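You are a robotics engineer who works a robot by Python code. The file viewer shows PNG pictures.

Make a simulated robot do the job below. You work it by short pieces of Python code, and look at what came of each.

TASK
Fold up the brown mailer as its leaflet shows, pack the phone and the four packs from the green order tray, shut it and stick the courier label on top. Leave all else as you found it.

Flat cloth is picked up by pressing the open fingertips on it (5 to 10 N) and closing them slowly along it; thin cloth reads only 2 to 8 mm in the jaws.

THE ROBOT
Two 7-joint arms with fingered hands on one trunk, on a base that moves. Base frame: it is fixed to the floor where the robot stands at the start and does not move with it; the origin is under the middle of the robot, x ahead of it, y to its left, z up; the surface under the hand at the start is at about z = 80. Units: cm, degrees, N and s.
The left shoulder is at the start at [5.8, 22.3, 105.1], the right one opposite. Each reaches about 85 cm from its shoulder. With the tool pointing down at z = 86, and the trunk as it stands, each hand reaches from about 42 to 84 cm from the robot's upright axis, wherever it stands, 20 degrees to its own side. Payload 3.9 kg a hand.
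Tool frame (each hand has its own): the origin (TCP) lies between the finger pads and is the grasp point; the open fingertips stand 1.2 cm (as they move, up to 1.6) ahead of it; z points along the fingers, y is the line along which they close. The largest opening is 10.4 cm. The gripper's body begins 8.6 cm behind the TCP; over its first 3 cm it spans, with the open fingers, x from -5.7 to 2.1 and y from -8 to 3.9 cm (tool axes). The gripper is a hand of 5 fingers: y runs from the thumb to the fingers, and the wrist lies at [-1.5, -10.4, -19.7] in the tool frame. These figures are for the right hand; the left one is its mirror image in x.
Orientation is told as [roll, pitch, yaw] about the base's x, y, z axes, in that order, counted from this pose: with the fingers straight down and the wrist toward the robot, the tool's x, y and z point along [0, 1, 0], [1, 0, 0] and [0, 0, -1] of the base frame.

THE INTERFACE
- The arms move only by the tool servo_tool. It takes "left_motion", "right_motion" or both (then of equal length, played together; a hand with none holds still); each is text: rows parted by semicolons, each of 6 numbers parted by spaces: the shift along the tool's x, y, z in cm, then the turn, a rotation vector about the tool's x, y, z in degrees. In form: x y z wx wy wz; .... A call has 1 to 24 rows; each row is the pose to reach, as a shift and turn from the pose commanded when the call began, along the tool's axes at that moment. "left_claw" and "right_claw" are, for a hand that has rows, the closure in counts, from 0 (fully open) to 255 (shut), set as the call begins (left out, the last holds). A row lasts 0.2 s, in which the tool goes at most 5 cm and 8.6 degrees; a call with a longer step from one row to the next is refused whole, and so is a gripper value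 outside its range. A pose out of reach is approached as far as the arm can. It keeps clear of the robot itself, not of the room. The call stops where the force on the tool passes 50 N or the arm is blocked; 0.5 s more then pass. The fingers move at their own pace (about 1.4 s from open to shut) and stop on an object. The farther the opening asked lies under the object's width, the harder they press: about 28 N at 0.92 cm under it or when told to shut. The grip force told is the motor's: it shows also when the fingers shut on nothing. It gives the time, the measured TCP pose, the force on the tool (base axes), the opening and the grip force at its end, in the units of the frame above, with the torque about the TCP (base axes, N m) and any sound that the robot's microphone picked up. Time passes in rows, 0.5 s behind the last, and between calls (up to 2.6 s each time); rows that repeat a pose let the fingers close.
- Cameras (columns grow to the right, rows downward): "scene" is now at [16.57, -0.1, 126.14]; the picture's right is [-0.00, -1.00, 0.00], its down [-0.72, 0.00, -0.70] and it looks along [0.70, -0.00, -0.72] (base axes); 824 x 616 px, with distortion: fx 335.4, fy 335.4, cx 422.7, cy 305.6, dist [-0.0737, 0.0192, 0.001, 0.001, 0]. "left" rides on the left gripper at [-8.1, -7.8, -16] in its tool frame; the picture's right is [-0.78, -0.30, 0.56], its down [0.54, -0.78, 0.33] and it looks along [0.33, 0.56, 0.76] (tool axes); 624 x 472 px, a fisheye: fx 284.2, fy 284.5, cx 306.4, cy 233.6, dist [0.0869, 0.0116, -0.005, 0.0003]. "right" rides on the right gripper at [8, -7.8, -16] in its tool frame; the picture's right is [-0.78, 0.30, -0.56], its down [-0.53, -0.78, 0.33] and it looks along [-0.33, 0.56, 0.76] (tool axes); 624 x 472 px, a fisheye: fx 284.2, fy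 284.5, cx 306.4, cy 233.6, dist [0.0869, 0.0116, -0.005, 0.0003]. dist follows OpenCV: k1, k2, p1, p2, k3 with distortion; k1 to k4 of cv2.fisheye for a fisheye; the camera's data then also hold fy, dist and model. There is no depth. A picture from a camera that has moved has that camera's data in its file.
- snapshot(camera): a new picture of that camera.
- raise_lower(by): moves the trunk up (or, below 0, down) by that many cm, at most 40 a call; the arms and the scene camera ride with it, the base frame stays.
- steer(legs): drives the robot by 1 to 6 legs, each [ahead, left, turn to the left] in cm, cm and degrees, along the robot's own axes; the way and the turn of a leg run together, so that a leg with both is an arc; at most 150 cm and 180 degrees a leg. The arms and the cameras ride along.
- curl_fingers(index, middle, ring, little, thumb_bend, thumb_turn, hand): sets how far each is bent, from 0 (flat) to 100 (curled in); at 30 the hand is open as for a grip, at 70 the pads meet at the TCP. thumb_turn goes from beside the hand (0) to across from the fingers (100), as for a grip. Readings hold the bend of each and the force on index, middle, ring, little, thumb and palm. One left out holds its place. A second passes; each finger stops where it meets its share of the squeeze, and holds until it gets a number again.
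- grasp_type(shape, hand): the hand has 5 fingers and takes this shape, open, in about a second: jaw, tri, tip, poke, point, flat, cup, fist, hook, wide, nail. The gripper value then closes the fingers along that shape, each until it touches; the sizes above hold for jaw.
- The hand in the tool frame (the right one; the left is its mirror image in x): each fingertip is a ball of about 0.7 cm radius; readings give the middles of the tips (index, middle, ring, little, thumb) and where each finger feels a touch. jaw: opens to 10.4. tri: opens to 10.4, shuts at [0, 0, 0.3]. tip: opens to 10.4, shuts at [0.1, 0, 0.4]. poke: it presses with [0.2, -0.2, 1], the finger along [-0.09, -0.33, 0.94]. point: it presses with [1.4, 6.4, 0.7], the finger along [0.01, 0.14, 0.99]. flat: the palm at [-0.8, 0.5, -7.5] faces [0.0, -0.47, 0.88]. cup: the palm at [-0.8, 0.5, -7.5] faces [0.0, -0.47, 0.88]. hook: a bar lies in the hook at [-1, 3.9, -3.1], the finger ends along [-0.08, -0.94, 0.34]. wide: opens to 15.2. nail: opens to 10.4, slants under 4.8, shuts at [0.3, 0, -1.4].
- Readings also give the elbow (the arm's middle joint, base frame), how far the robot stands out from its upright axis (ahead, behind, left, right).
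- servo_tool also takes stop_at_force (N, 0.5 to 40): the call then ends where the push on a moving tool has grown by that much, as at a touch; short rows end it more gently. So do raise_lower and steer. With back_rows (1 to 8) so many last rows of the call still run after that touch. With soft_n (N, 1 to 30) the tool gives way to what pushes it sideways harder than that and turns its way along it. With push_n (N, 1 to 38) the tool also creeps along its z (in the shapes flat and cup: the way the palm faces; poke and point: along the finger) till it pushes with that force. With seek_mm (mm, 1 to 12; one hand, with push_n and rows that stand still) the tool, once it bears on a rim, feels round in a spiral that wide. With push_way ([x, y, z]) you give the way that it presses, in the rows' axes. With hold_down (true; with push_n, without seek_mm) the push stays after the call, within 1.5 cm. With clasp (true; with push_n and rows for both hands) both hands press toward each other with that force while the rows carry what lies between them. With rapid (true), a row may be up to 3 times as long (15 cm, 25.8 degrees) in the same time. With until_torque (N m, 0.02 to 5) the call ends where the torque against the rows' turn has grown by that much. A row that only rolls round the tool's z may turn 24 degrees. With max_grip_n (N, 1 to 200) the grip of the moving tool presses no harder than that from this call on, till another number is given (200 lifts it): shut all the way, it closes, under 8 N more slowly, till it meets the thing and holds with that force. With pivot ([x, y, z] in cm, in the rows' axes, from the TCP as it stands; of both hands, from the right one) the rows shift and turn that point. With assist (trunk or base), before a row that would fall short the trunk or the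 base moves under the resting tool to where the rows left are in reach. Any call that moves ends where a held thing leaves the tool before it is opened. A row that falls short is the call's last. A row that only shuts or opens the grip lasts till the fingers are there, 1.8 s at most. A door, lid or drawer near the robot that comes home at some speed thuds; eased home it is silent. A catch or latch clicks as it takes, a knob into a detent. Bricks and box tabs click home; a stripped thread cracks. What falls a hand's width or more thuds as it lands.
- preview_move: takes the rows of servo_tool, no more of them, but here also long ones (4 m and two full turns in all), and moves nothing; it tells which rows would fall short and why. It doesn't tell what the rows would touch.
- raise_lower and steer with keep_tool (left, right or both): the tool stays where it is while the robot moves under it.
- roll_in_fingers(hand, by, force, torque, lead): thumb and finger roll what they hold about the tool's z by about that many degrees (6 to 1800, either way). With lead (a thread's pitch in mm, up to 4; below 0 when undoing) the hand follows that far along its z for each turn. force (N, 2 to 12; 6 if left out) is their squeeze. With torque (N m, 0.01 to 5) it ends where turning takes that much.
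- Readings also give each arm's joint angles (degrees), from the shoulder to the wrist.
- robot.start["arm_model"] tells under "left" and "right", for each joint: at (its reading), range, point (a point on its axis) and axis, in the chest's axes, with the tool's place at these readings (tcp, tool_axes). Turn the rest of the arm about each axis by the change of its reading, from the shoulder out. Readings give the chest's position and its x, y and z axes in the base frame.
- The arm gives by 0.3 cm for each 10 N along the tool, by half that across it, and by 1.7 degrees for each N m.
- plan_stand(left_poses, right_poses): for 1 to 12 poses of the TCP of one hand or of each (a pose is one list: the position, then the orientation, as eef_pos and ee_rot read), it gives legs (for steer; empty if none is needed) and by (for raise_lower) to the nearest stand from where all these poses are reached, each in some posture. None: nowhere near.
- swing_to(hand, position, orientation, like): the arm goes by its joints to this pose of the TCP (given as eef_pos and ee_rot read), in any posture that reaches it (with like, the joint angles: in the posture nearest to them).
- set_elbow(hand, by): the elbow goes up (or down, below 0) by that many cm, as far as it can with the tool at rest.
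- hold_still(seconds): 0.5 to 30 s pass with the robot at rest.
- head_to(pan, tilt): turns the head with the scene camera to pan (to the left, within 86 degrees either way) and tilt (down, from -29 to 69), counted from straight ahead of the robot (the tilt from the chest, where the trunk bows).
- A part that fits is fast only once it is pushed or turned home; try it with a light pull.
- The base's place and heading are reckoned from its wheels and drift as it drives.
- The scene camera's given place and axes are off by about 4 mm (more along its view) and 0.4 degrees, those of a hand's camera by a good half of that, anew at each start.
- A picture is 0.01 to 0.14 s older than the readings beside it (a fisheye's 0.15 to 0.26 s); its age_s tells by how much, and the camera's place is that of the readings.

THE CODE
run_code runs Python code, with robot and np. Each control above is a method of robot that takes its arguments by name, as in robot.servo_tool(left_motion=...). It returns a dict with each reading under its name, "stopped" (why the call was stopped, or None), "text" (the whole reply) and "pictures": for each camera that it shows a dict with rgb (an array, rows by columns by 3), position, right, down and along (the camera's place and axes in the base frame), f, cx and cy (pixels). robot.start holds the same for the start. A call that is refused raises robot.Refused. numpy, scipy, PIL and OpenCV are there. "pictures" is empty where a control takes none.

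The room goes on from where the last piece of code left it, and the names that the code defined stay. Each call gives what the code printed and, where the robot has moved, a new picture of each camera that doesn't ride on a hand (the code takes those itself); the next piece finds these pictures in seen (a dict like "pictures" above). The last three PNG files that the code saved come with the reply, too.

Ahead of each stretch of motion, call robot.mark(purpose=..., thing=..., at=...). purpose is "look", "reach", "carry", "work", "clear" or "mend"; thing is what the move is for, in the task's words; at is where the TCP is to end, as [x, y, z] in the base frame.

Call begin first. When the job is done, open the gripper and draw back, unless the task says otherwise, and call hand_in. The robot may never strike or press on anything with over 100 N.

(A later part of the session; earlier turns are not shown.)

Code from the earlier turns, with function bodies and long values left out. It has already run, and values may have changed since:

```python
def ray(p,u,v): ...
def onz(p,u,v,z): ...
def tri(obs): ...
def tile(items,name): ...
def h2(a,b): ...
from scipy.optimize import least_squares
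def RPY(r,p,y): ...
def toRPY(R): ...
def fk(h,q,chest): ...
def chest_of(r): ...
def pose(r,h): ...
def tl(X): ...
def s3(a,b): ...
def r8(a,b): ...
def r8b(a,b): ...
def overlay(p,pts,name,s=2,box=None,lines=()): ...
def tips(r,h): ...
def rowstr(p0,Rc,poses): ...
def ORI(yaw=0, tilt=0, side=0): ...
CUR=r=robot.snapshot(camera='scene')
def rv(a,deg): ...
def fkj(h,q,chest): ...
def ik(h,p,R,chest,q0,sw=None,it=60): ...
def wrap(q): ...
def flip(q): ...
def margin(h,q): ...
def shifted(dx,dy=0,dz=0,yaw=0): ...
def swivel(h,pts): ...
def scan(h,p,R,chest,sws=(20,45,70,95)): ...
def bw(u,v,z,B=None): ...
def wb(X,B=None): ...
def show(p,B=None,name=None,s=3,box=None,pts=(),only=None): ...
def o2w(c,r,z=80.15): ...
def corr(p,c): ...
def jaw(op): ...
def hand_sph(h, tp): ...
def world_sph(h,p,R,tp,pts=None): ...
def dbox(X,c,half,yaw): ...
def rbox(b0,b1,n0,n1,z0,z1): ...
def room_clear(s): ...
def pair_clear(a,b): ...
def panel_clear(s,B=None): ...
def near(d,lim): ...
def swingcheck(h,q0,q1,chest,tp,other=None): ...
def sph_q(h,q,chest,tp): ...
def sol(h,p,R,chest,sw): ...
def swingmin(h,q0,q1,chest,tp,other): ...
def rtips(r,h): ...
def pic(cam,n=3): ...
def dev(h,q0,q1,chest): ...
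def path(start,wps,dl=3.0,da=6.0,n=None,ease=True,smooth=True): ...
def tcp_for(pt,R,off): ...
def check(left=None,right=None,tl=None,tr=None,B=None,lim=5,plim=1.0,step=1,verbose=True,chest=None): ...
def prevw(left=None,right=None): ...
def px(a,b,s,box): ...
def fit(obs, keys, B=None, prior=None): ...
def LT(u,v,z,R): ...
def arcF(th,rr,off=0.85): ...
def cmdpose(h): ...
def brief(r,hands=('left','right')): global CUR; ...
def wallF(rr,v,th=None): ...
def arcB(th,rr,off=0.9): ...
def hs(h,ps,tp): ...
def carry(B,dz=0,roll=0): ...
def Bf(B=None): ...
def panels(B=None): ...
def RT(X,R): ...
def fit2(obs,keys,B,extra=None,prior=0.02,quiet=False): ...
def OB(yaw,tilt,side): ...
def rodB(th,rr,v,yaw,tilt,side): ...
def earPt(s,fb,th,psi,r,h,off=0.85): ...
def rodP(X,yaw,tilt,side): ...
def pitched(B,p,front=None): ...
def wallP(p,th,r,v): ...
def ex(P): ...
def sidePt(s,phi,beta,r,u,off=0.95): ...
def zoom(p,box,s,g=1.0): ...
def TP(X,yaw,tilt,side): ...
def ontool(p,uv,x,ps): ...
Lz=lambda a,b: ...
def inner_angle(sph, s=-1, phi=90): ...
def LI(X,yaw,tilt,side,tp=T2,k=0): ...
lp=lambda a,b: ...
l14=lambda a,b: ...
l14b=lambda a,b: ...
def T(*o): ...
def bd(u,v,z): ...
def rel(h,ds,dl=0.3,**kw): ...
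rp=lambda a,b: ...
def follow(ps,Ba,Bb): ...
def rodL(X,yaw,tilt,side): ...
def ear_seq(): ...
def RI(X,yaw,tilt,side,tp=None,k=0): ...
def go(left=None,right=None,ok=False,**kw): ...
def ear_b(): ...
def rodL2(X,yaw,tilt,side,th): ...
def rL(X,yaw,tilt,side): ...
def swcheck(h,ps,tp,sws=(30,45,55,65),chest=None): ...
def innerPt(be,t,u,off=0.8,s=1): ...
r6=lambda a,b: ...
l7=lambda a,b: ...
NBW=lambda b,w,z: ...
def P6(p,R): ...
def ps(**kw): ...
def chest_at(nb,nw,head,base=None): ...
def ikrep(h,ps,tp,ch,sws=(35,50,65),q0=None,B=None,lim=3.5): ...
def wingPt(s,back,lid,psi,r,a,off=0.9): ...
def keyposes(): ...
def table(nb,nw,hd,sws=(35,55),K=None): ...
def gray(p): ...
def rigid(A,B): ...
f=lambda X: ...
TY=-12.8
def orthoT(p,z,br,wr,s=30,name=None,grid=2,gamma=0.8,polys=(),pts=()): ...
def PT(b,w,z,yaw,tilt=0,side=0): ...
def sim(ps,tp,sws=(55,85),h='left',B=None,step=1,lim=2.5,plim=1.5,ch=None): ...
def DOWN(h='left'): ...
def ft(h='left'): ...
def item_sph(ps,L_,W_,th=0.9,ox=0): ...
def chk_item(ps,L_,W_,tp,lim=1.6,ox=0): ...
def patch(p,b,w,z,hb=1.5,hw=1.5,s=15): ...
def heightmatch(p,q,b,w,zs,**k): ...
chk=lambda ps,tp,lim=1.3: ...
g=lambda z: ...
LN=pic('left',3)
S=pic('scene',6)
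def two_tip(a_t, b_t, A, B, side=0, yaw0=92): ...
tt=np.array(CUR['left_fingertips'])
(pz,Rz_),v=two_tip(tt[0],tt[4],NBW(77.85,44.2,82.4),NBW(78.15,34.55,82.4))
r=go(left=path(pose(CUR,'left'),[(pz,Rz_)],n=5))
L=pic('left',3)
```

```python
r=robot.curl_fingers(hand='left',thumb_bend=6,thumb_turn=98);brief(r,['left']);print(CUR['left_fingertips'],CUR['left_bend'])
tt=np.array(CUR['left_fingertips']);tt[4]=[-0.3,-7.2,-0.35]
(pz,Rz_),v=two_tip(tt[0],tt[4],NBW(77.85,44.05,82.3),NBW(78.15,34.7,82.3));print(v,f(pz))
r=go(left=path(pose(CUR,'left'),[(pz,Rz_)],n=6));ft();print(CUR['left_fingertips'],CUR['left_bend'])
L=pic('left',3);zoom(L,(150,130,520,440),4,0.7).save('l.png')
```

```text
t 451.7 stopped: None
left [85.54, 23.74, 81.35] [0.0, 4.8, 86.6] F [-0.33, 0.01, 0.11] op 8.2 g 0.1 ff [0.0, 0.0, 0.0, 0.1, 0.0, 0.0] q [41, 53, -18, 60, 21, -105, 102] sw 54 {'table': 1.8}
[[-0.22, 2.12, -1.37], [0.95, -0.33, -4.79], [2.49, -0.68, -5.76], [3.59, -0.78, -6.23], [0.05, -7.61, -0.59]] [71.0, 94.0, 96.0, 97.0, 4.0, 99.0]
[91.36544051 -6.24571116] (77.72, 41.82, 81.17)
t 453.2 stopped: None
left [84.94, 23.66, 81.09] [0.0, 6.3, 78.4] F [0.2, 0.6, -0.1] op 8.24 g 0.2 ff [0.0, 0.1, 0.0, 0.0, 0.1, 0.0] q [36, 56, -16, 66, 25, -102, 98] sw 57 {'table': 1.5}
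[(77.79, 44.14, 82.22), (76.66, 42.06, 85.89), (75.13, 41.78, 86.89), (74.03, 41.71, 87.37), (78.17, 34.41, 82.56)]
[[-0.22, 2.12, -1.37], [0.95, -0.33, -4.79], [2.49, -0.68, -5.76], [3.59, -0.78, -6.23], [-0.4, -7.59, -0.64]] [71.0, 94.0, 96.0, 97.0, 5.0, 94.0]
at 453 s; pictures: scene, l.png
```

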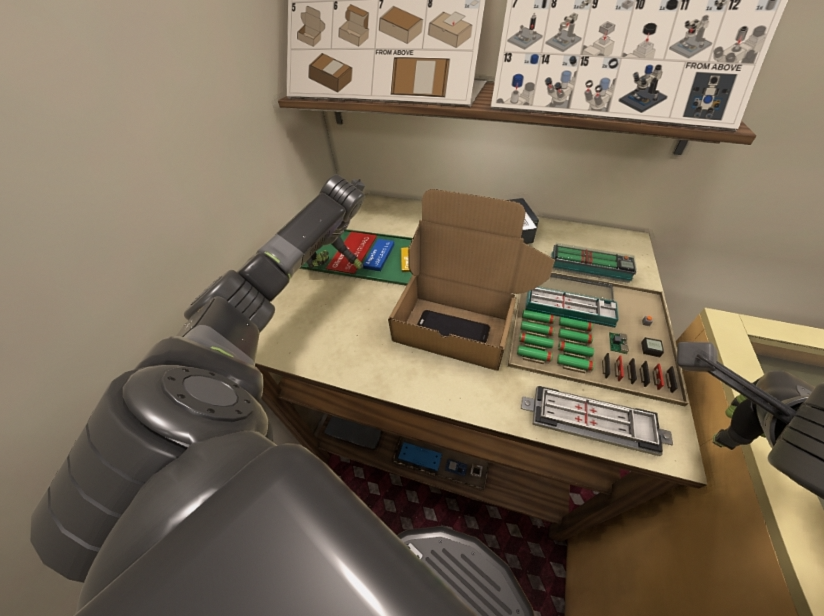

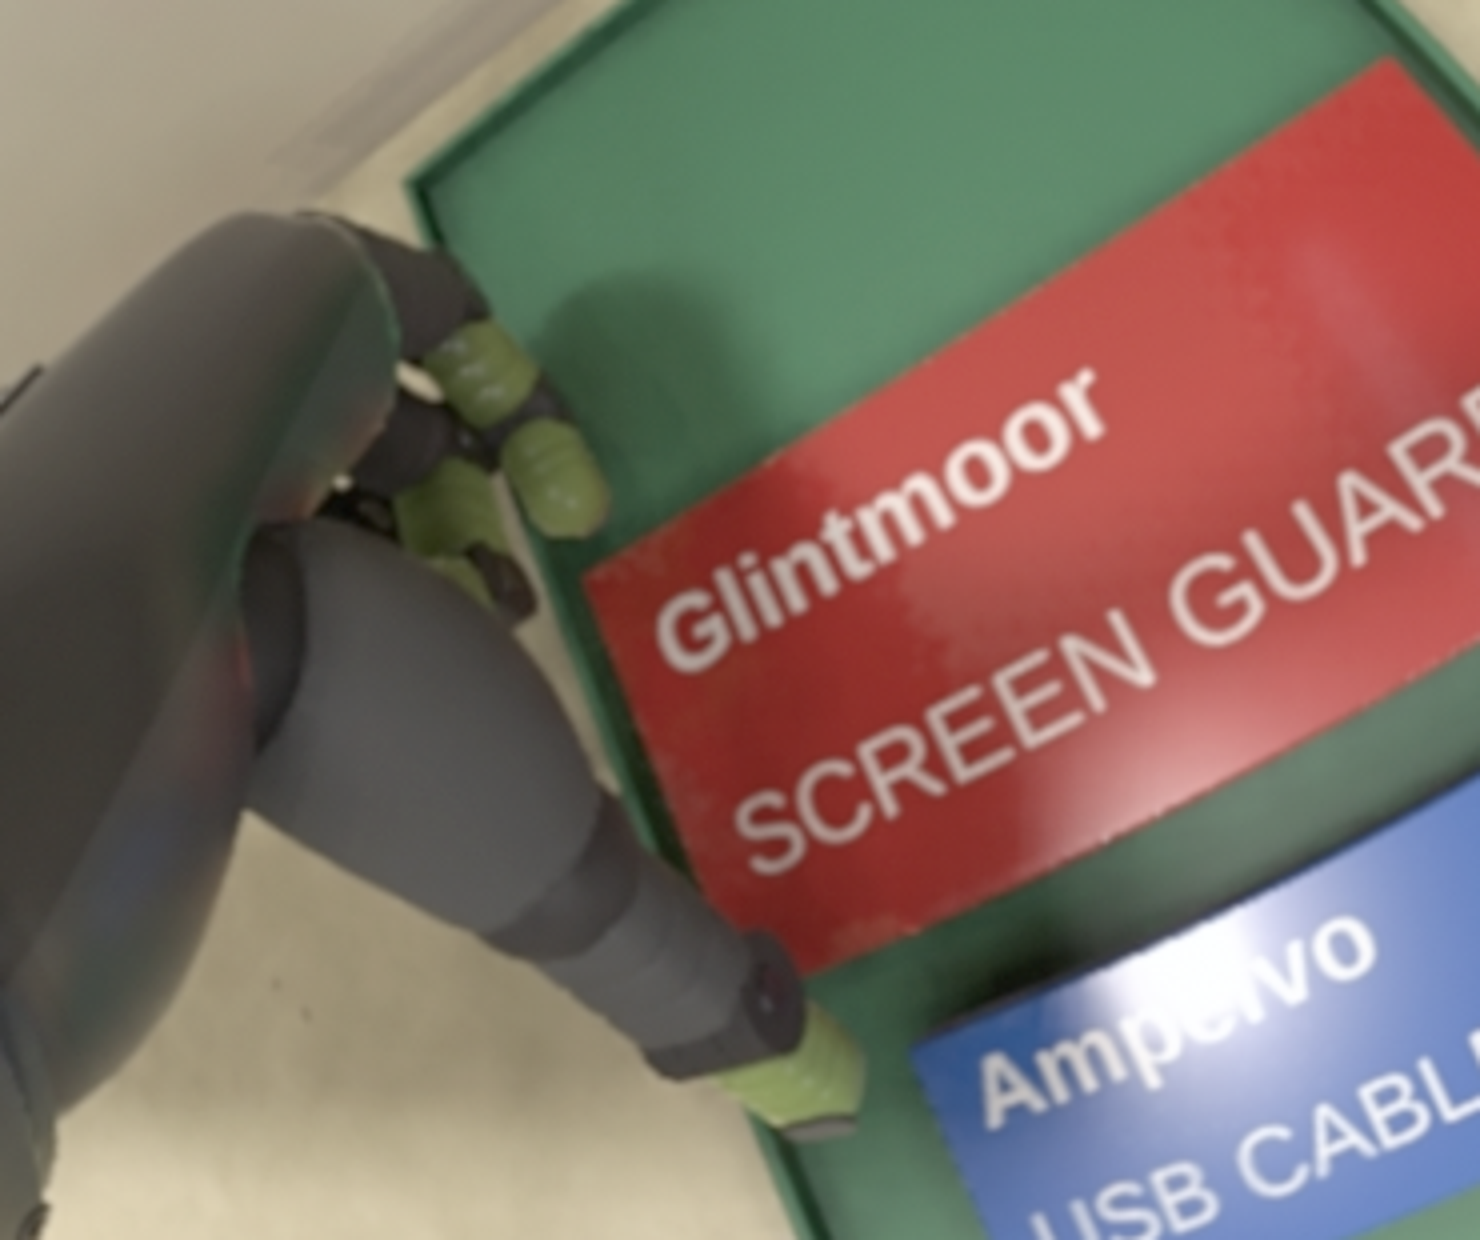

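```python
cam_p=np.array([-8.1,-7.8,-16.])
def tool_ray(uv):
    p,R=pose(CUR,'left');d=ray(L,*uv);d=d[1] if isinstance(d,tuple) else d
    return R.T@(np.array(L['position'])-p),R.T@d
def on_x(uv,x):
    o,d=tool_ray(uv);return o+d*(x-o[0])/d[0]
def on_len(uv,tip,Lk,offx):
    o,d=tool_ray(uv);return o+d*((tip[0]+offx)-o[0])/d[0]
A4=lambda u,v:(150+u/4,130+v/4);A5=lambda u,v:(200+u/5,160+v/5);B4=lambda u,v:(200+u/4,130+v/4)
for nm,uv,tip in [('bend5',A4(765,1003),(-0.4,-7.59,-0.64)),('bend21',A4(755,987),(-0.18,-7.07,-0.28)),('tri op7.7',A5(672,955),(0.05,-4.57,0.22)),('tri phone grip',A5(650,945),(-0.05,-4.18,0.24)),('tri red grip',B4(520,890),(0.01,-4.46,0.26)),('nail3.8',A4(703,882),(-0.08,-2.73,-1.48))]:
    for off in (-0.75,):
        J=on_x(uv,tip[0]+off);d=np.array(tip)-J;print(nm,'IP',J.round(2),'len',np.hypot(d[1],d[2]).round(2),'slant in',np.degrees(np.arctan2(d[1],d[2])).round(0))
for nm,uv,tip in [('idx nail3.5',A4(548,400),(-0.22,2.12,-1.37)),('idx curl74',A4(640,490),(-0.6,0.29,-0.27)),('idx tri7.7',A5(500,278),(-0.92,4.34,0.38)),('idx grip',A5(512,300),(-0.93,3.69,0.39))]:
    J=on_x(uv,tip[0]-0.6);d=np.array(tip)-J;print(nm,'DIP',J.round(2),'len',np.hypot(d[1],d[2]).round(2),'slant in',np.degrees(np.arctan2(-d[1],d[2])).round(0))
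R_=pic('right',4);zoom(R_,(0,0,624,472),2,0.7).save('r.png')
```

```text
bend5 IP [-1.15 -6.77 -2.68] len 2.2 slant in -22.0
bend21 IP [-0.93 -6.51 -2.37] len 2.16 slant in -15.0
tri op7.7 IP [-0.7  -5.02 -1.4 ] len 1.68 slant in 16.0
tri phone grip IP [-0.8  -4.94 -2.01] len 2.38 slant in 19.0
tri red grip IP [-0.74 -5.12 -2.03] len 2.38 slant in 16.0
nail3.8 IP [-0.83 -5.04 -2.57] len 2.55 slant in 65.0
idx nail3.5 DIP [-0.82  3.11 -2.32] len 1.37 slant in 46.0
idx curl74 DIP [-1.2   1.52 -0.97] len 1.41 slant in 60.0
idx tri7.7 DIP [-1.52  4.5  -1.07] len 1.46 slant in 6.0
idx grip DIP [-1.53  4.12 -0.98] len 1.43 slant in 17.0
at 453 s; pictures: r.png
```

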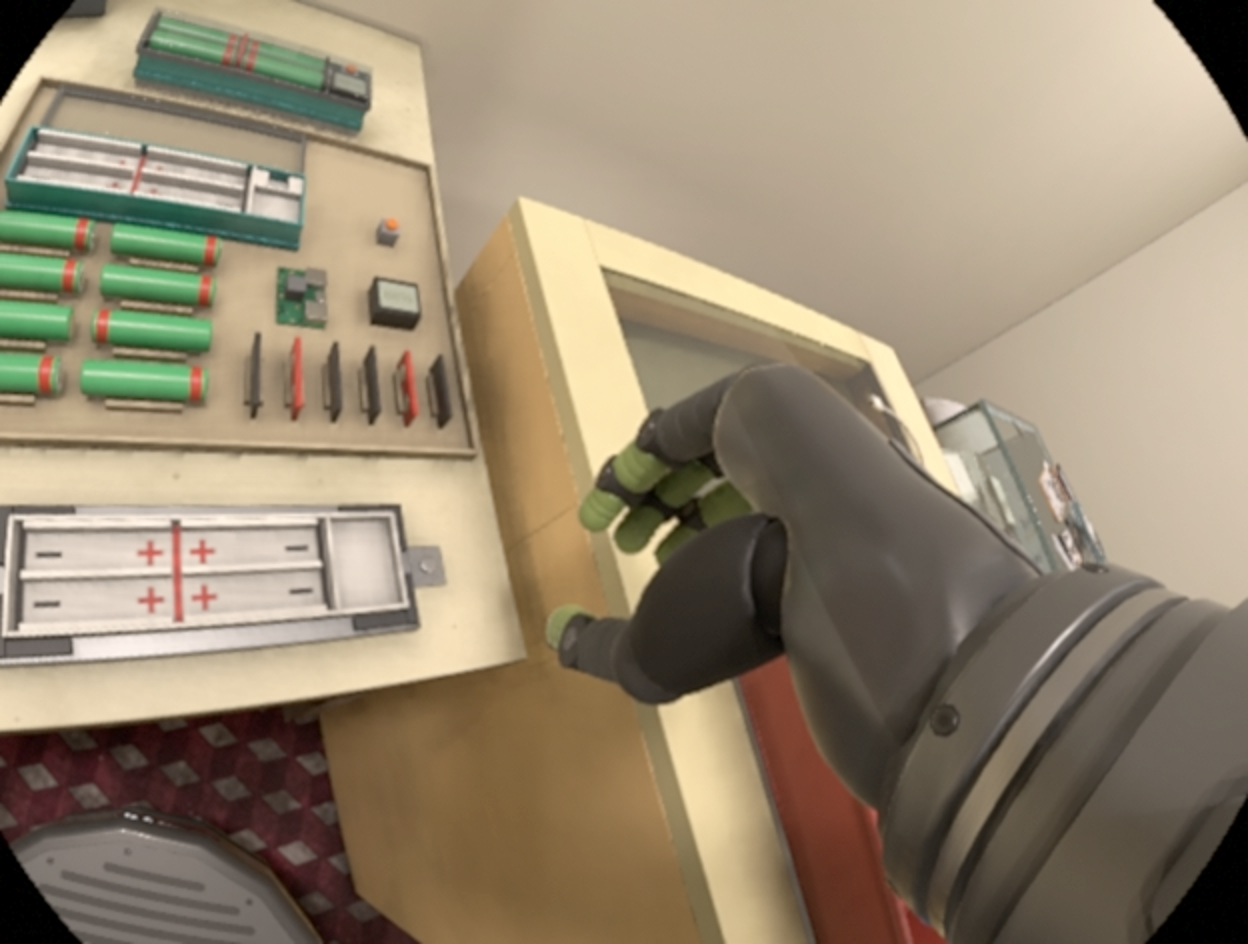

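```python
tt=np.array([[-0.25,2.95,-1.35],[0,0,0],[0,0,0],[0,0,0],[-0.2,-6.45,0.0]])
(pz,Rz_),v=two_tip(tt[0],tt[4],NBW(77.85,44.1,82.5),NBW(78.15,34.6,82.5));print(v,f(pz))
r=go(left=path(pose(CUR,'left'),[(pz+[0,0,0.3],Rz_)],n=7),left_claw=134);print(CUR['left_fingertips'],CUR['left_bend'])
r=robot.curl_fingers(hand='left',thumb_bend=26,thumb_turn=99)
r=robot.hold_still(seconds=1.8);brief(r,['left']);ft();print(CUR['left_fingertips'],CUR['left_bend'])
L=pic('left',3);zoom(L,(150,130,520,440),4,0.7).save('l.png')
```

```text
[92.12698803 -8.17276488] (77.75, 40.99, 81.58)
t 455.0 stopped: None
left [84.88, 22.65, 81.85] [-0.3, 8.1, 79.4] F [0.6, 0.5, 0.6] op 4.92 g 0.0 ff [0.0, 0.0, 0.0, 0.1, 0.0, 0.0] q [37, 56, -15, 67, 25, -103, 98] sw 55 {'table': 2.0}
[[-0.15, 3.21, -1.34], [0.97, -0.4, -4.7], [2.46, -0.72, -5.59], [3.59, -0.8, -6.18], [-0.06, -3.27, -1.39]] [59.0, 93.0, 95.0, 96.0, 38.0, 100.0]
t 458.1 stopped: None
left [84.88, 22.66, 81.85] [-0.2, 8.0, 79.4] F [0.02, 0.06, -0.16] op 7.74 g 0.0 ff [0.1, 0.0, 0.1, 0.0, 0.1, 0.0] q [37, 56, -15, 67, 25, -103, 98] sw 55 {'table': 1.8}
[(77.8, 44.26, 82.73), (76.78, 41.11, 86.56), (75.3, 40.86, 87.48), (74.17, 40.82, 88.07), (79.15, 35.05, 82.58)]
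[[-0.15, 3.21, -1.34], [0.97, -0.4, -4.7], [2.46, -0.72, -5.59], [3.59, -0.8, -6.18], [-1.15, -5.93, 0.1]] [59.0, 93.0, 95.0, 96.0, 36.0, 97.0]
at 458 s; pictures: scene, l.png
```

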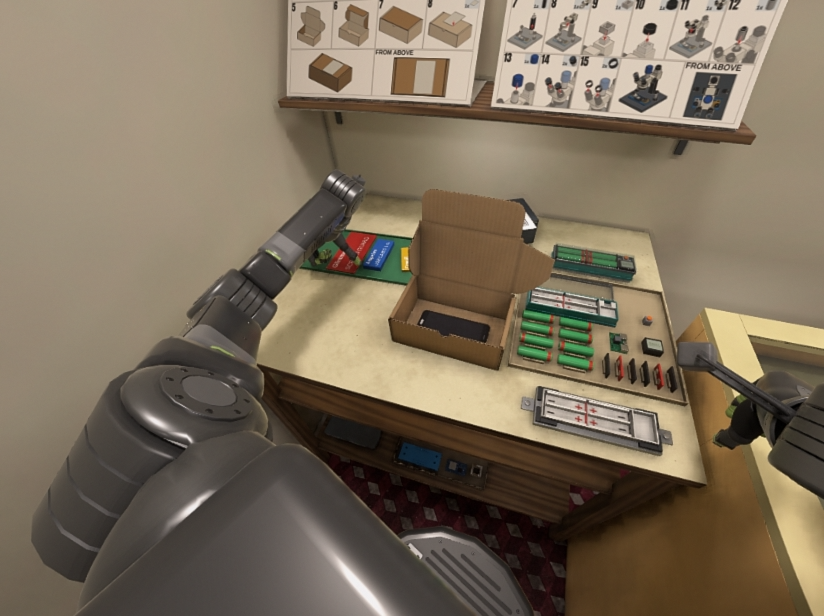

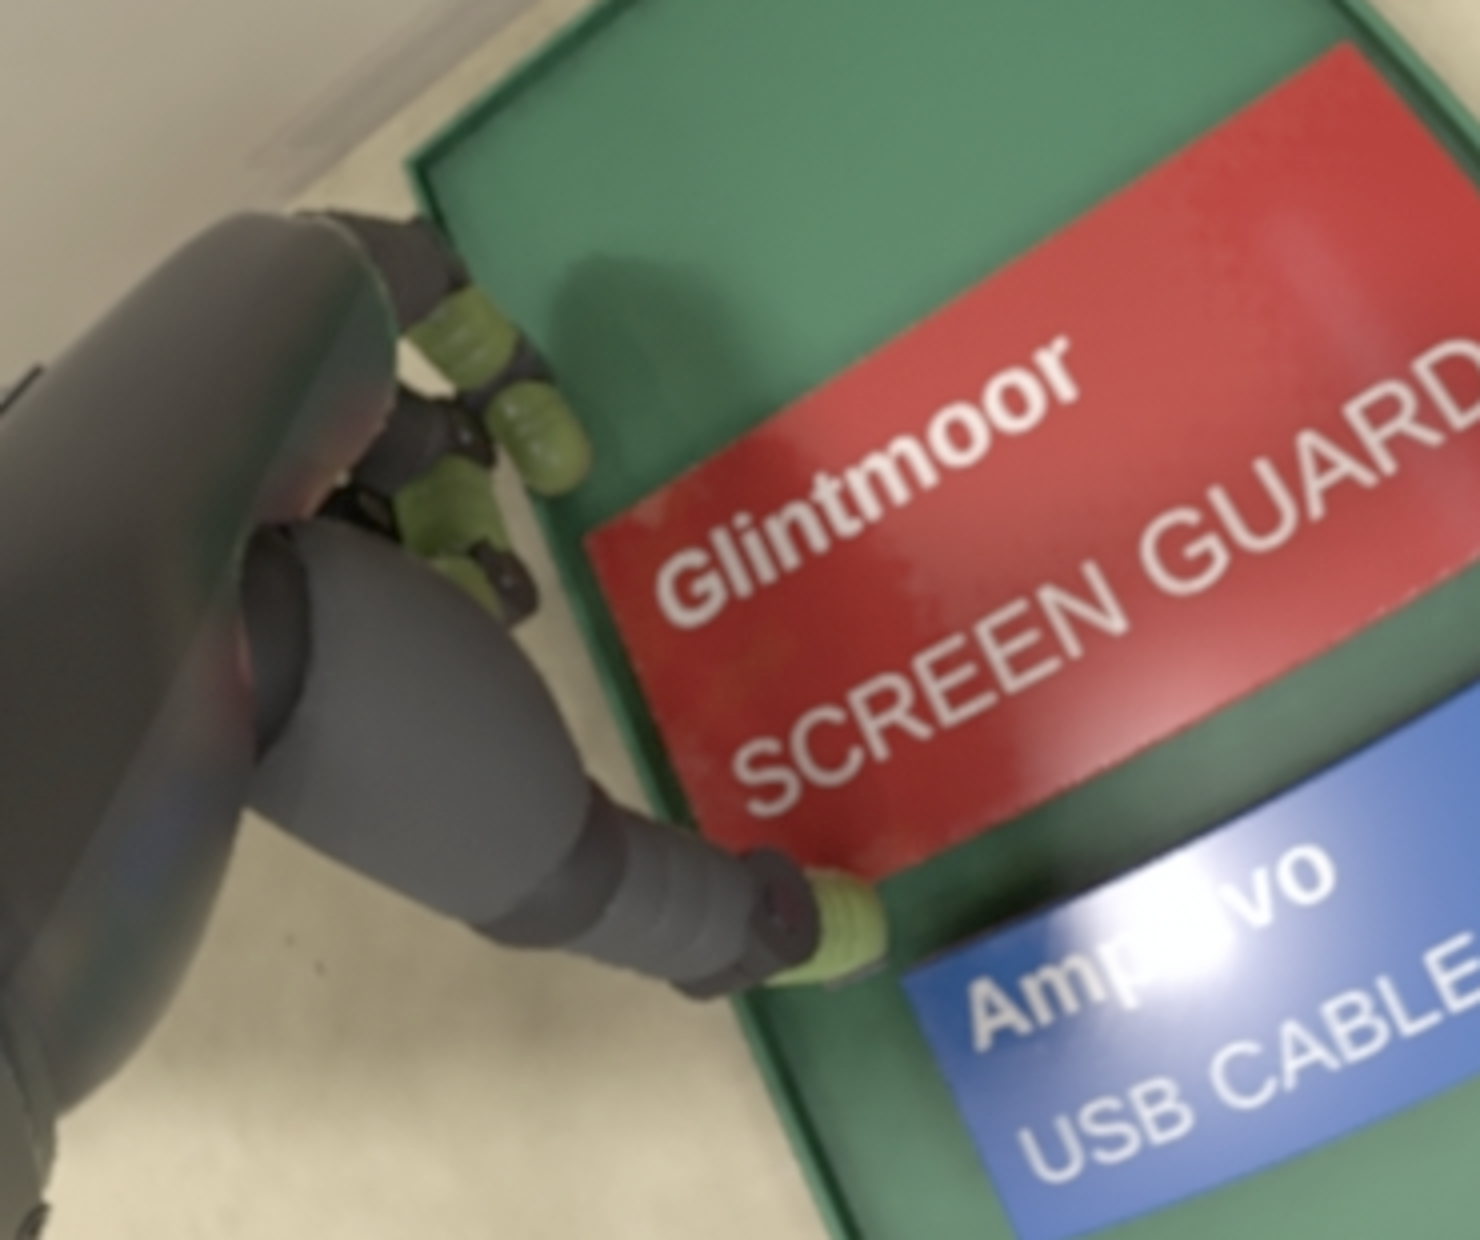

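```python
tt=np.array(CUR['left_fingertips'])
(pz,Rz_),v=two_tip(tt[0],tt[4],NBW(77.85,44.0,82.0),NBW(78.1,34.65,82.0));print(v,f(pz))
r=go(left=path(pose(CUR,'left'),[(pz,Rz_)],n=4));ft();print(CUR['left_fingertips'],CUR['left_bend'])
L=pic('left',3);orthoT(L,80.8,(72,86),(30,48),60,'o.png',gamma=0.7,pts=list(tips(CUR,'left')[[0,4]]))
```

```text
[85.37983639 -8.95331122] (77.46, 40.64, 81.18)
t 459.5 stopped: None
left [84.53, 22.57, 81.27] [-0.1, 9.1, 72.7] F [0.8, 0.8, -0.6] op 8.07 g 0.2 ff [0.0, 0.0, 0.1, 0.0, 0.0, 0.0] q [33, 57, -14, 69, 28, -100, 94] sw 58 {'table': 1.4}
[(77.87, 44.08, 82.09), (76.51, 41.15, 85.97), (75.01, 41.09, 86.9), (73.88, 41.19, 87.49), (77.18, 34.46, 82.2)]
[[-0.15, 3.21, -1.34], [0.97, -0.4, -4.7], [2.46, -0.72, -5.59], [3.59, -0.8, -6.18], [-0.22, -6.33, 0.07]] [59.0, 93.0, 95.0, 96.0, 34.0, 97.0]
at 459 s; pictures: scene, o.png
```

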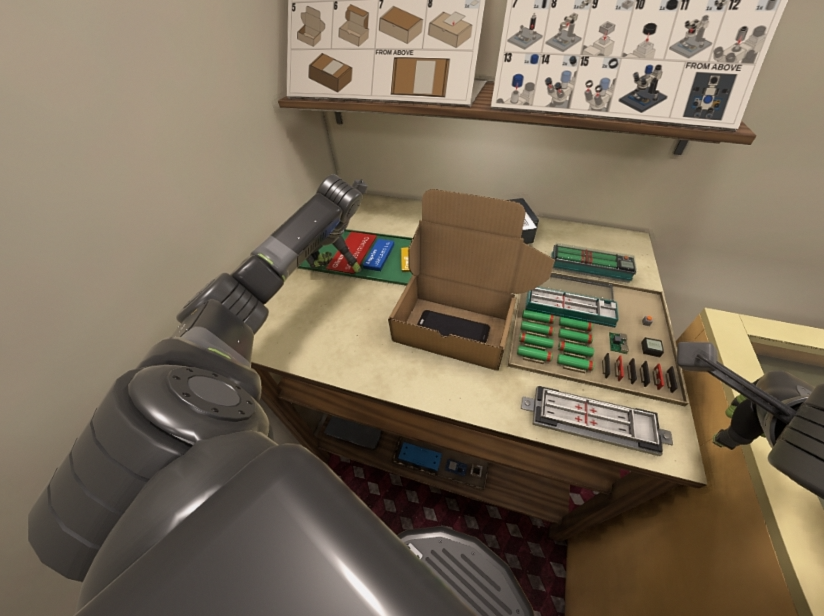

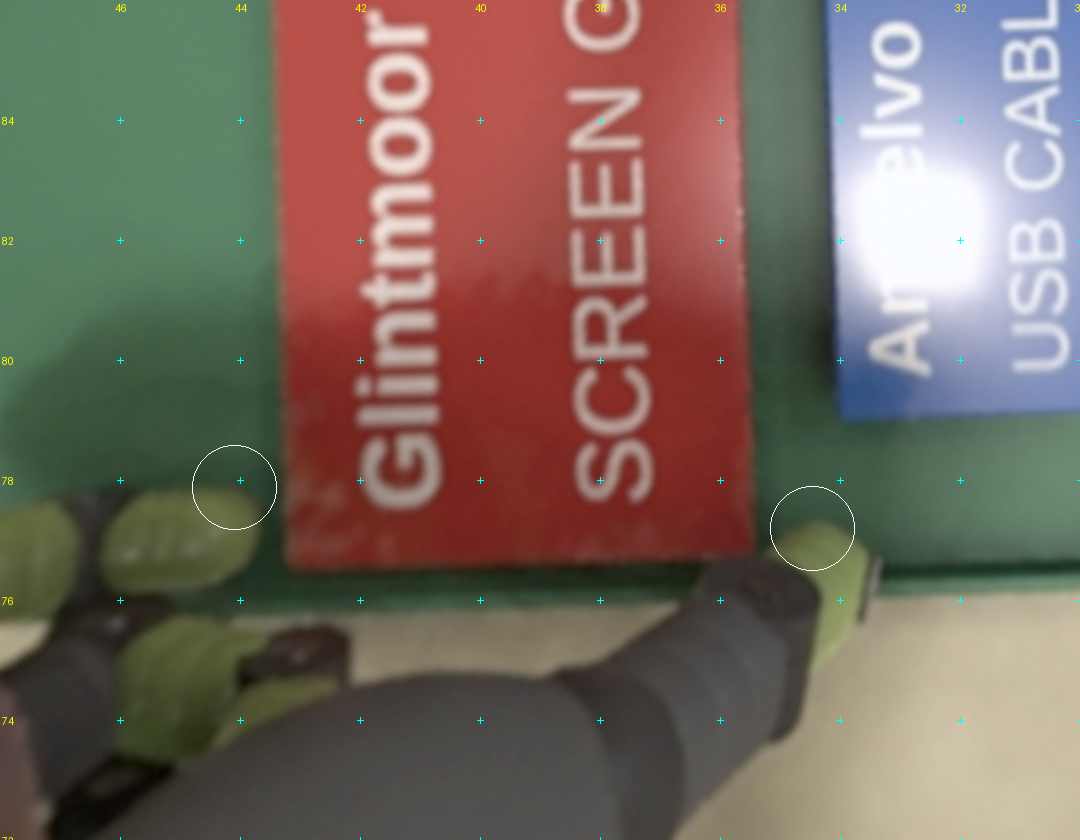

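```python
tt=np.array(CUR['left_fingertips'])
(pz,Rz_),v=two_tip(tt[0],tt[4],NBW(77.9,44.1,81.0),NBW(78.15,34.5,80.95));print(v,f(pz))
r=go(left=path(pose(CUR,'left'),[(pz+[0,0,0.7],Rz_)],n=3));ft()
r=go(left=path(pose(CUR,'left'),[(pz-[0,0,0.5],Rz_)],n=6,ease=False),stop_at_force=3.0);ft()
pp=pose(CUR,'left')
r=go(left=[pp]*3,keep=True,prev=False,push_n=4,push_way=DOWN(),max_grip_n=9);ft();print(CUR['left_fingertips'])
r=robot.curl_fingers(hand='left',thumb_bend=50)
r=robot.hold_still(seconds=0.5);brief(r,['left']);ft();print(CUR['left_fingertips'],CUR['left_bend'])
L=pic('left',3);zoom(L,(150,130,520,440),4,0.7).save('l.png')
```

```text
[91.09243277 -8.1091247 ] (77.85, 40.77, 80.13)
t 460.5 stopped: None
left [84.82, 22.49, 80.76] [-0.2, 8.2, 78.0] F [-0.8, -1.0, -0.5] op 8.07 g 0.1 ff [0.0, 0.1, 0.1, 0.1, 0.0, 0.1] q [36, 55, -15, 66, 25, -102, 97] sw 56 {'table': 0.8}
[(77.86, 44.08, 81.63), (76.77, 40.97, 85.47), (75.28, 40.76, 86.39), (74.15, 40.75, 86.98), (78.06, 34.44, 81.59)]
t 462.2 stopped: stopped in row 6 (left hand): the force on the tool changed by as much as was asked; the commanded pose now lies on the row's line, as far along as the tool got
left [84.92, 22.46, 80.1] [-0.1, 8.1, 78.5] F [-0.1, -0.2, 0.9] op 8.02 g 0.8 ff [1.1, 0.0, 0.0, 0.0, 0.4, 0.1] q [36, 54, -15, 65, 25, -101, 98] sw 55 {'table': 0.2}
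  > left_touch: [[-0.48, 2.76, -0.5], -, -, -, [-0.35, -6.16, 0.82]]
[(77.89, 43.95, 80.91), (76.88, 40.95, 84.81), (75.39, 40.72, 85.73), (74.26, 40.7, 86.32), (78.35, 34.41, 80.92)]
t 463.1 stopped: None
left [84.93, 22.45, 80.08] [-0.1, 8.1, 78.5] F [-0.72, 0.4, 2.88] op 7.99 g 1.7 ff [2.1, 0.0, 0.0, 0.0, 1.2, 0.1] q [36, 54, -15, 65, 25, -101, 98] sw 55 {'table': 0.0}
  > left_touch: [[-0.38, 2.91, -0.61], -, -, -, [-0.35, -6.04, 0.69]]
[(77.9, 43.94, 80.89), (76.89, 40.94, 84.79), (75.4, 40.71, 85.71), (74.27, 40.69, 86.3), (78.44, 34.55, 80.75)]
[[-0.1, 3.1, -1.26], [0.97, -0.4, -4.7], [2.46, -0.72, -5.59], [3.59, -0.8, -6.18], [-0.43, -6.19, 0.2]]
t 464.5 stopped: None
left [84.97, 22.4, 80.09] [-0.2, 8.3, 78.4] F [-0.97, -0.44, 4.94] op 7.83 g 2.5 ff [2.3, 0.0, 0.1, 0.1, 2.6, 0.0] q [36, 54, -15, 65, 25, -101, 98] sw 55 {'table': 0.1}
  > left_touch: [[-0.41, 2.92, -0.53], -, -, -, [-0.4, -6.05, 0.73]]
[(77.89, 44.09, 80.86), (76.93, 40.92, 84.8), (75.44, 40.7, 85.72), (74.31, 40.68, 86.31), (78.45, 34.72, 80.87)]
[[-0.04, 3.29, -1.26], [0.97, -0.4, -4.7], [2.46, -0.72, -5.59], [3.59, -0.8, -6.18], [-0.4, -5.99, 0.09]] [59.0, 93.0, 95.0, 96.0, 34.0, 98.0]
at 465 s; pictures: scene, l.png
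```

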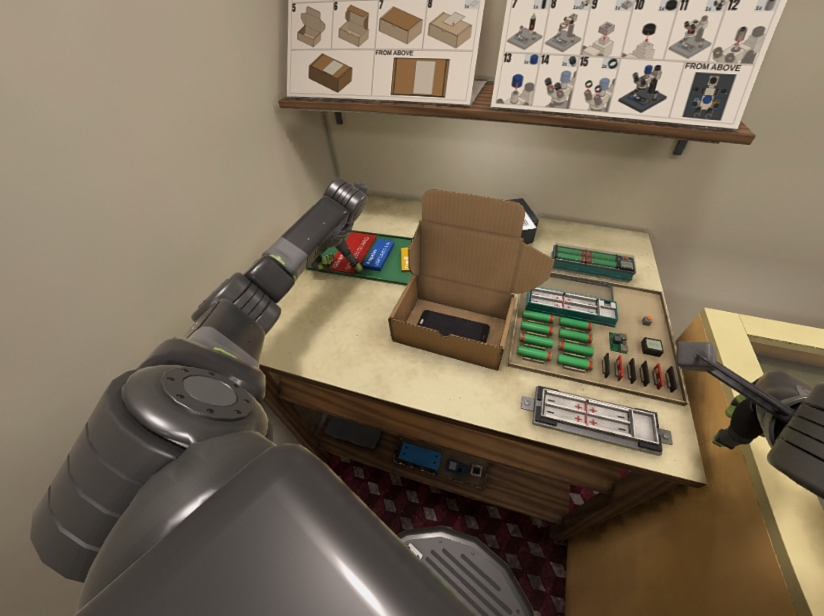

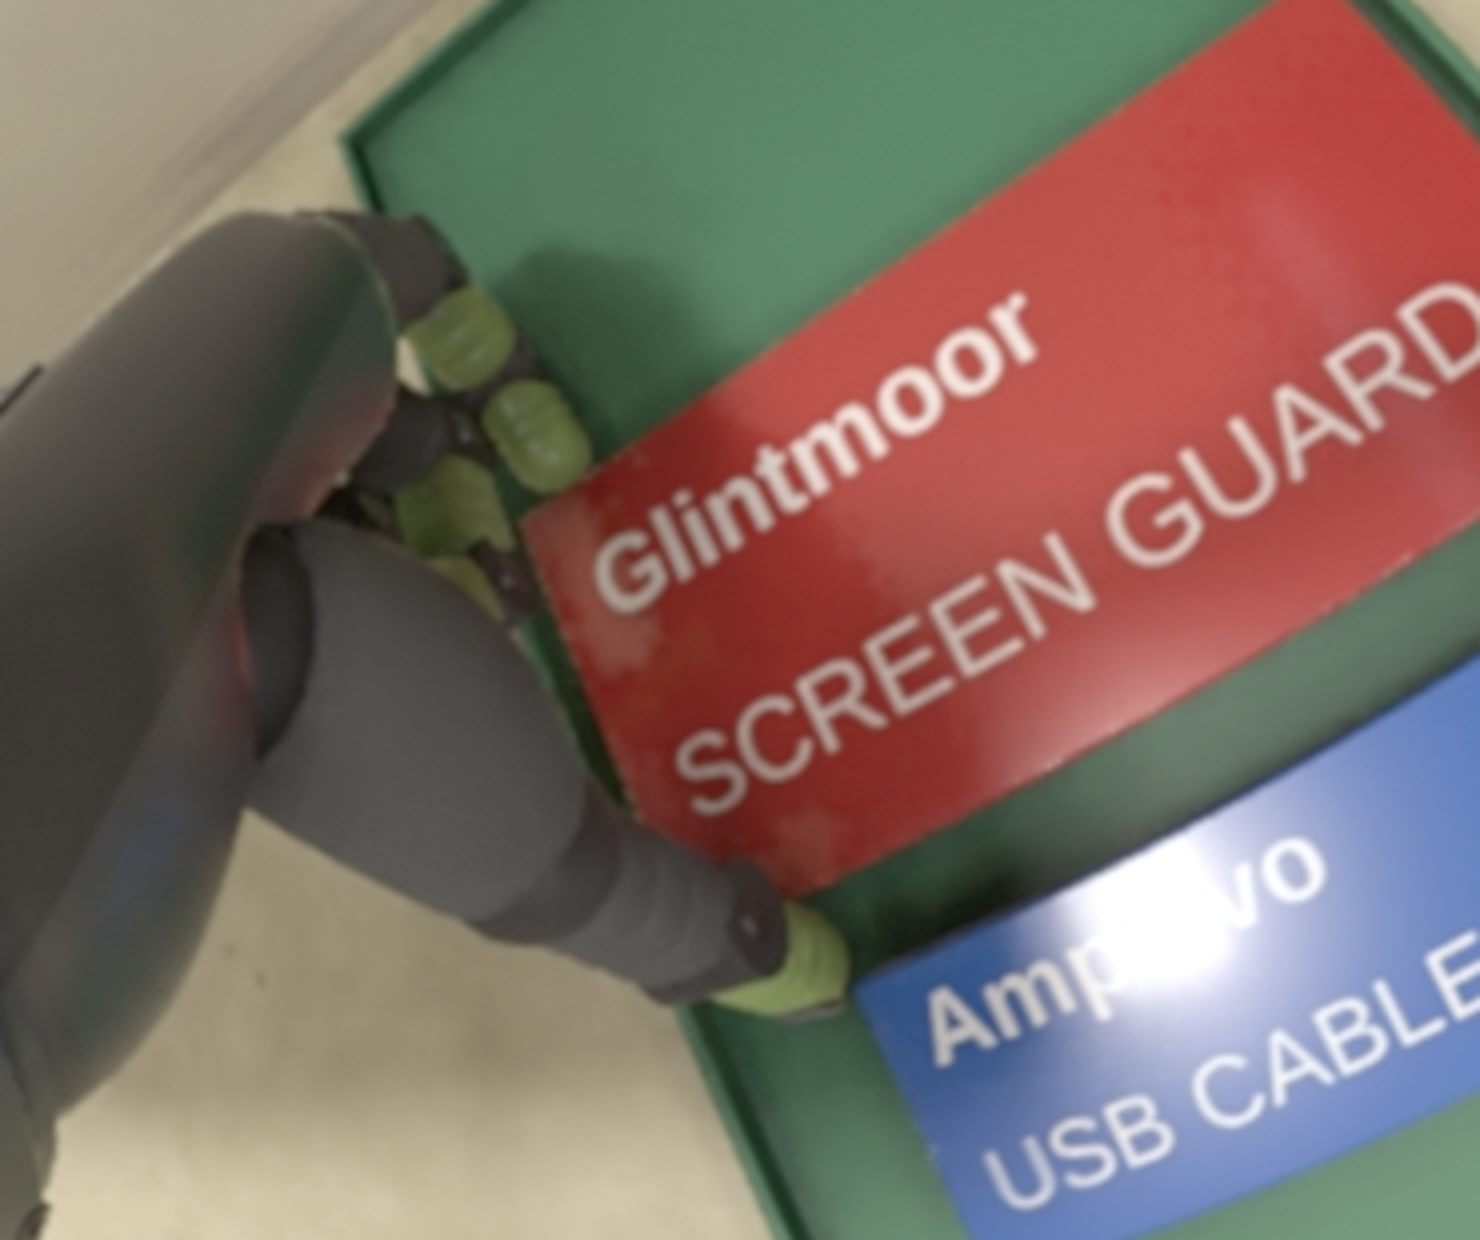

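```python
r=robot.hold_still(seconds=0.8);brief(r,['left']);ft();print(CUR['left_fingertips'],CUR['left_bend'])
if CUR['left_finger forces'][4]<5:
    pp=pose(CUR,'left')
    r=go(left=[(pp[0]+[0,0,0.08],pp[1])],keep=True,prev=False,max_grip_n=14)
    r=robot.curl_fingers(hand='left',thumb_bend=60);brief(r,['left']);ft();print(CUR['left_fingertips'],CUR['left_bend'])
L=pic('left',3);zoom(L,(150,130,520,440),4,0.7).save('l.png')
```

```text
t 465.3 stopped: None
left [84.97, 22.4, 80.09] [-0.2, 8.3, 78.4] F [-0.76, -0.21, 4.43] op 7.83 g 1.9 ff [2.3, 0.0, 0.0, 0.1, 2.7, 0.0] q [36, 54, -15, 65, 25, -101, 98] sw 55 {'table': 0.1}
  > left_touch: [[-0.48, 2.93, -0.64], -, -, -, [-0.35, -5.97, 0.81]]
[(77.89, 44.09, 80.86), (76.93, 40.92, 84.8), (75.44, 40.7, 85.72), (74.31, 40.68, 86.31), (78.45, 34.72, 80.87)]
[[-0.04, 3.29, -1.26], [0.97, -0.4, -4.7], [2.46, -0.72, -5.59], [3.59, -0.8, -6.18], [-0.4, -5.99, 0.09]] [59.0, 93.0, 95.0, 96.0, 34.0, 98.0]
t 465.6 stopped: None
left [84.97, 22.4, 80.09] [-0.2, 8.3, 78.4] F [-0.6, -0.3, 3.8] op 7.83 g 1.5 ff [1.6, 0.1, 0.1, 0.0, 2.4, 0.0] q [36, 54, -15, 65, 25, -101, 98] sw 55 {'table': 0.1}
  > left_touch: [[-0.45, 2.9, -0.52], -, -, -, [-0.37, -5.97, 0.82]]
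t 466.5 stopped: None
left [84.97, 22.34, 80.2] [-0.2, 8.4, 78.5] F [-0.08, -1.27, 3.93] op 7.6 g 1.9 ff [1.7, 0.0, 0.1, 0.1, 2.8, 0.1] q [36, 54, -15, 65, 25, -101, 98] sw 55 {'table': 0.1}
  > left_touch: [[-0.44, 2.81, -0.67], -, -, -, [-0.23, -5.66, 0.65]]
[(77.9, 44.04, 80.97), (76.95, 40.86, 84.9), (75.46, 40.64, 85.83), (74.32, 40.62, 86.42), (78.36, 34.85, 80.86)]
[[-0.04, 3.29, -1.26], [0.97, -0.4, -4.7], [2.46, -0.72, -5.59], [3.59, -0.8, -6.18], [-0.29, -5.79, 0.19]] [59.0, 93.0, 95.0, 96.0, 36.0, 100.0]
at 467 s; pictures: scene, l.png
```

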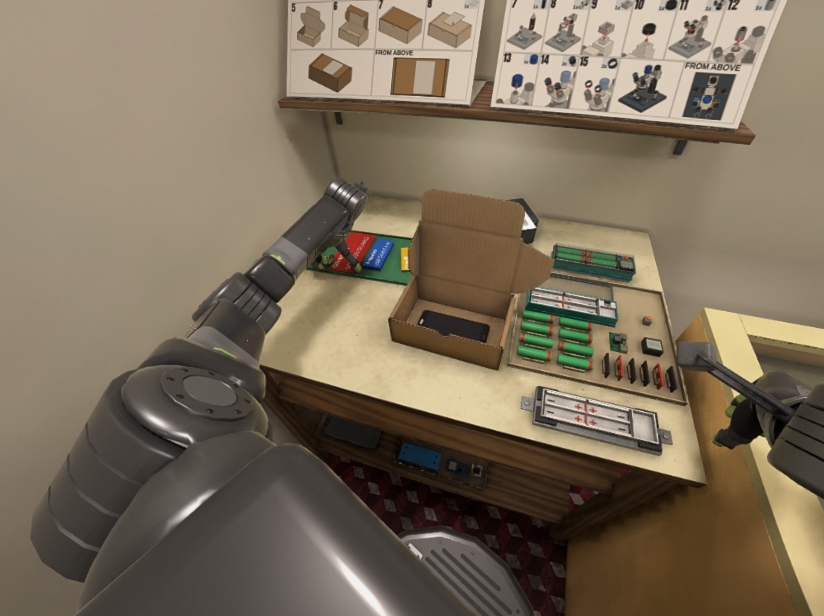

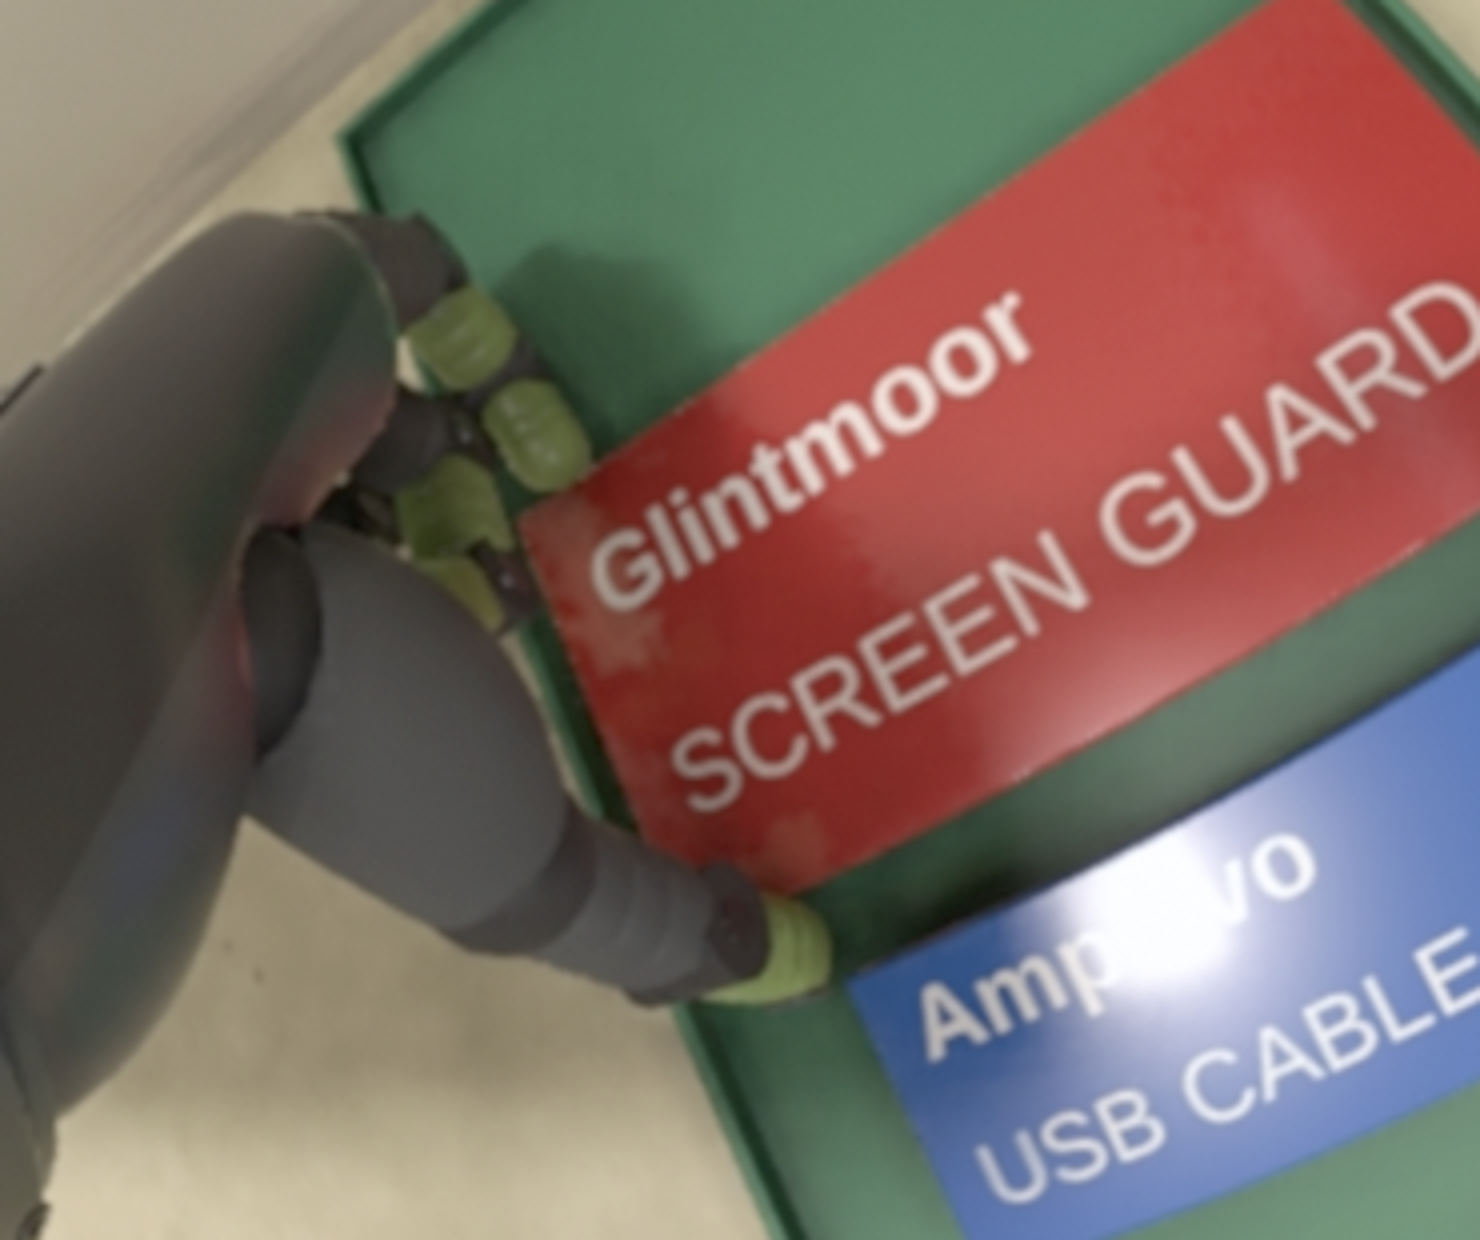

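```python
import linecache
print(CUR['text'])
p=pic('left');zoom(p,(0,0,624,472),1.8,0.8).save('a.png')
s=pic('scene');zoom(s,(0,0,824,616),1.4,0.8).save('b.png')
ft()
```

```text
t: 466.5
left_eef_pos: [84.97, 22.34, 80.2]
left_ee_rot: [-0.2, 8.4, 78.5]
left_contact_force: [-0.2, -2.2, 4.4]
left_mean force: [-0.08, -1.27, 3.93]
left_wrist_torque: [-0.1, 0.0, 0.02]
left_opening: 7.6
left_grip_force: 1.9
left_shape: fingers
left_bend: [59.0, 93.0, 95.0, 96.0, 36.0, 100.0]
left_finger forces: [1.7, 0.0, 0.1, 0.1, 2.8, 0.1]
left_fingertips: [[-0.04, 3.29, -1.26], [0.97, -0.4, -4.7], [2.46, -0.72, -5.59], [3.59, -0.8, -6.18], [-0.29, -5.79, 0.19]]
left_touch: [[-0.44, 2.81, -0.67], -, -, -, [-0.23, -5.66, 0.65]]
left_joint angles: [36.4, 54.2, -14.8, 64.6, 24.8, -100.8, 97.5]
left_elbow: [53.35, 25.74, 99.22]
right_eef_pos: [41.19, -41.24, 95.24]
right_ee_rot: [-0.4, -7.2, -48.0]
right_contact_force: [-0.5, -0.5, 0.0]
right_mean force: [0.13, -0.12, 0.18]
right_wrist_torque: [0.01, 0.03, 0.01]
right_opening: 2.63
right_grip_force: 0.0
right_shape: jaw
right_bend: [59.0, 59.0, 59.0, 59.0, 60.0, 100.0]
right_finger forces: [0.0, 0.0, 0.0, 0.1, 0.0, 0.0]
right_fingertips: [[0.56, 2.11, 0.44], [-1.05, 2.01, 0.35], [-2.7, 2.18, 0.01], [-4.28, 2.33, -1.14], [0.07, -2.26, 0.32]]
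right_joint angles: [91.7, 40.3, -90.6, 130.3, 44.5, -98.6, 99.1]
right_elbow: [12.08, -55.89, 114.22]
trunk travel left (down, up): [-26.4, 12.8]
robot x, y, heading: [13.45, -4.81, -35.4]
stands out: [49.3, 38.7, 71.3, 48.2]
chest position: [12.08, -4.36, 114.77]
chest axes: [[0.8121, -0.5803, -0.0609], [0.5813, 0.8137, -0.0008], [0.05, -0.0348, 0.9981]]
head pan, tilt: [39.9, 44.9]
stops so far: 1
[(77.9, 44.04, 80.97), (76.95, 40.86, 84.9), (75.46, 40.64, 85.83), (74.32, 40.62, 86.42), (78.36, 34.85, 80.86)]
at 467 s; pictures: a.png, b.png
```

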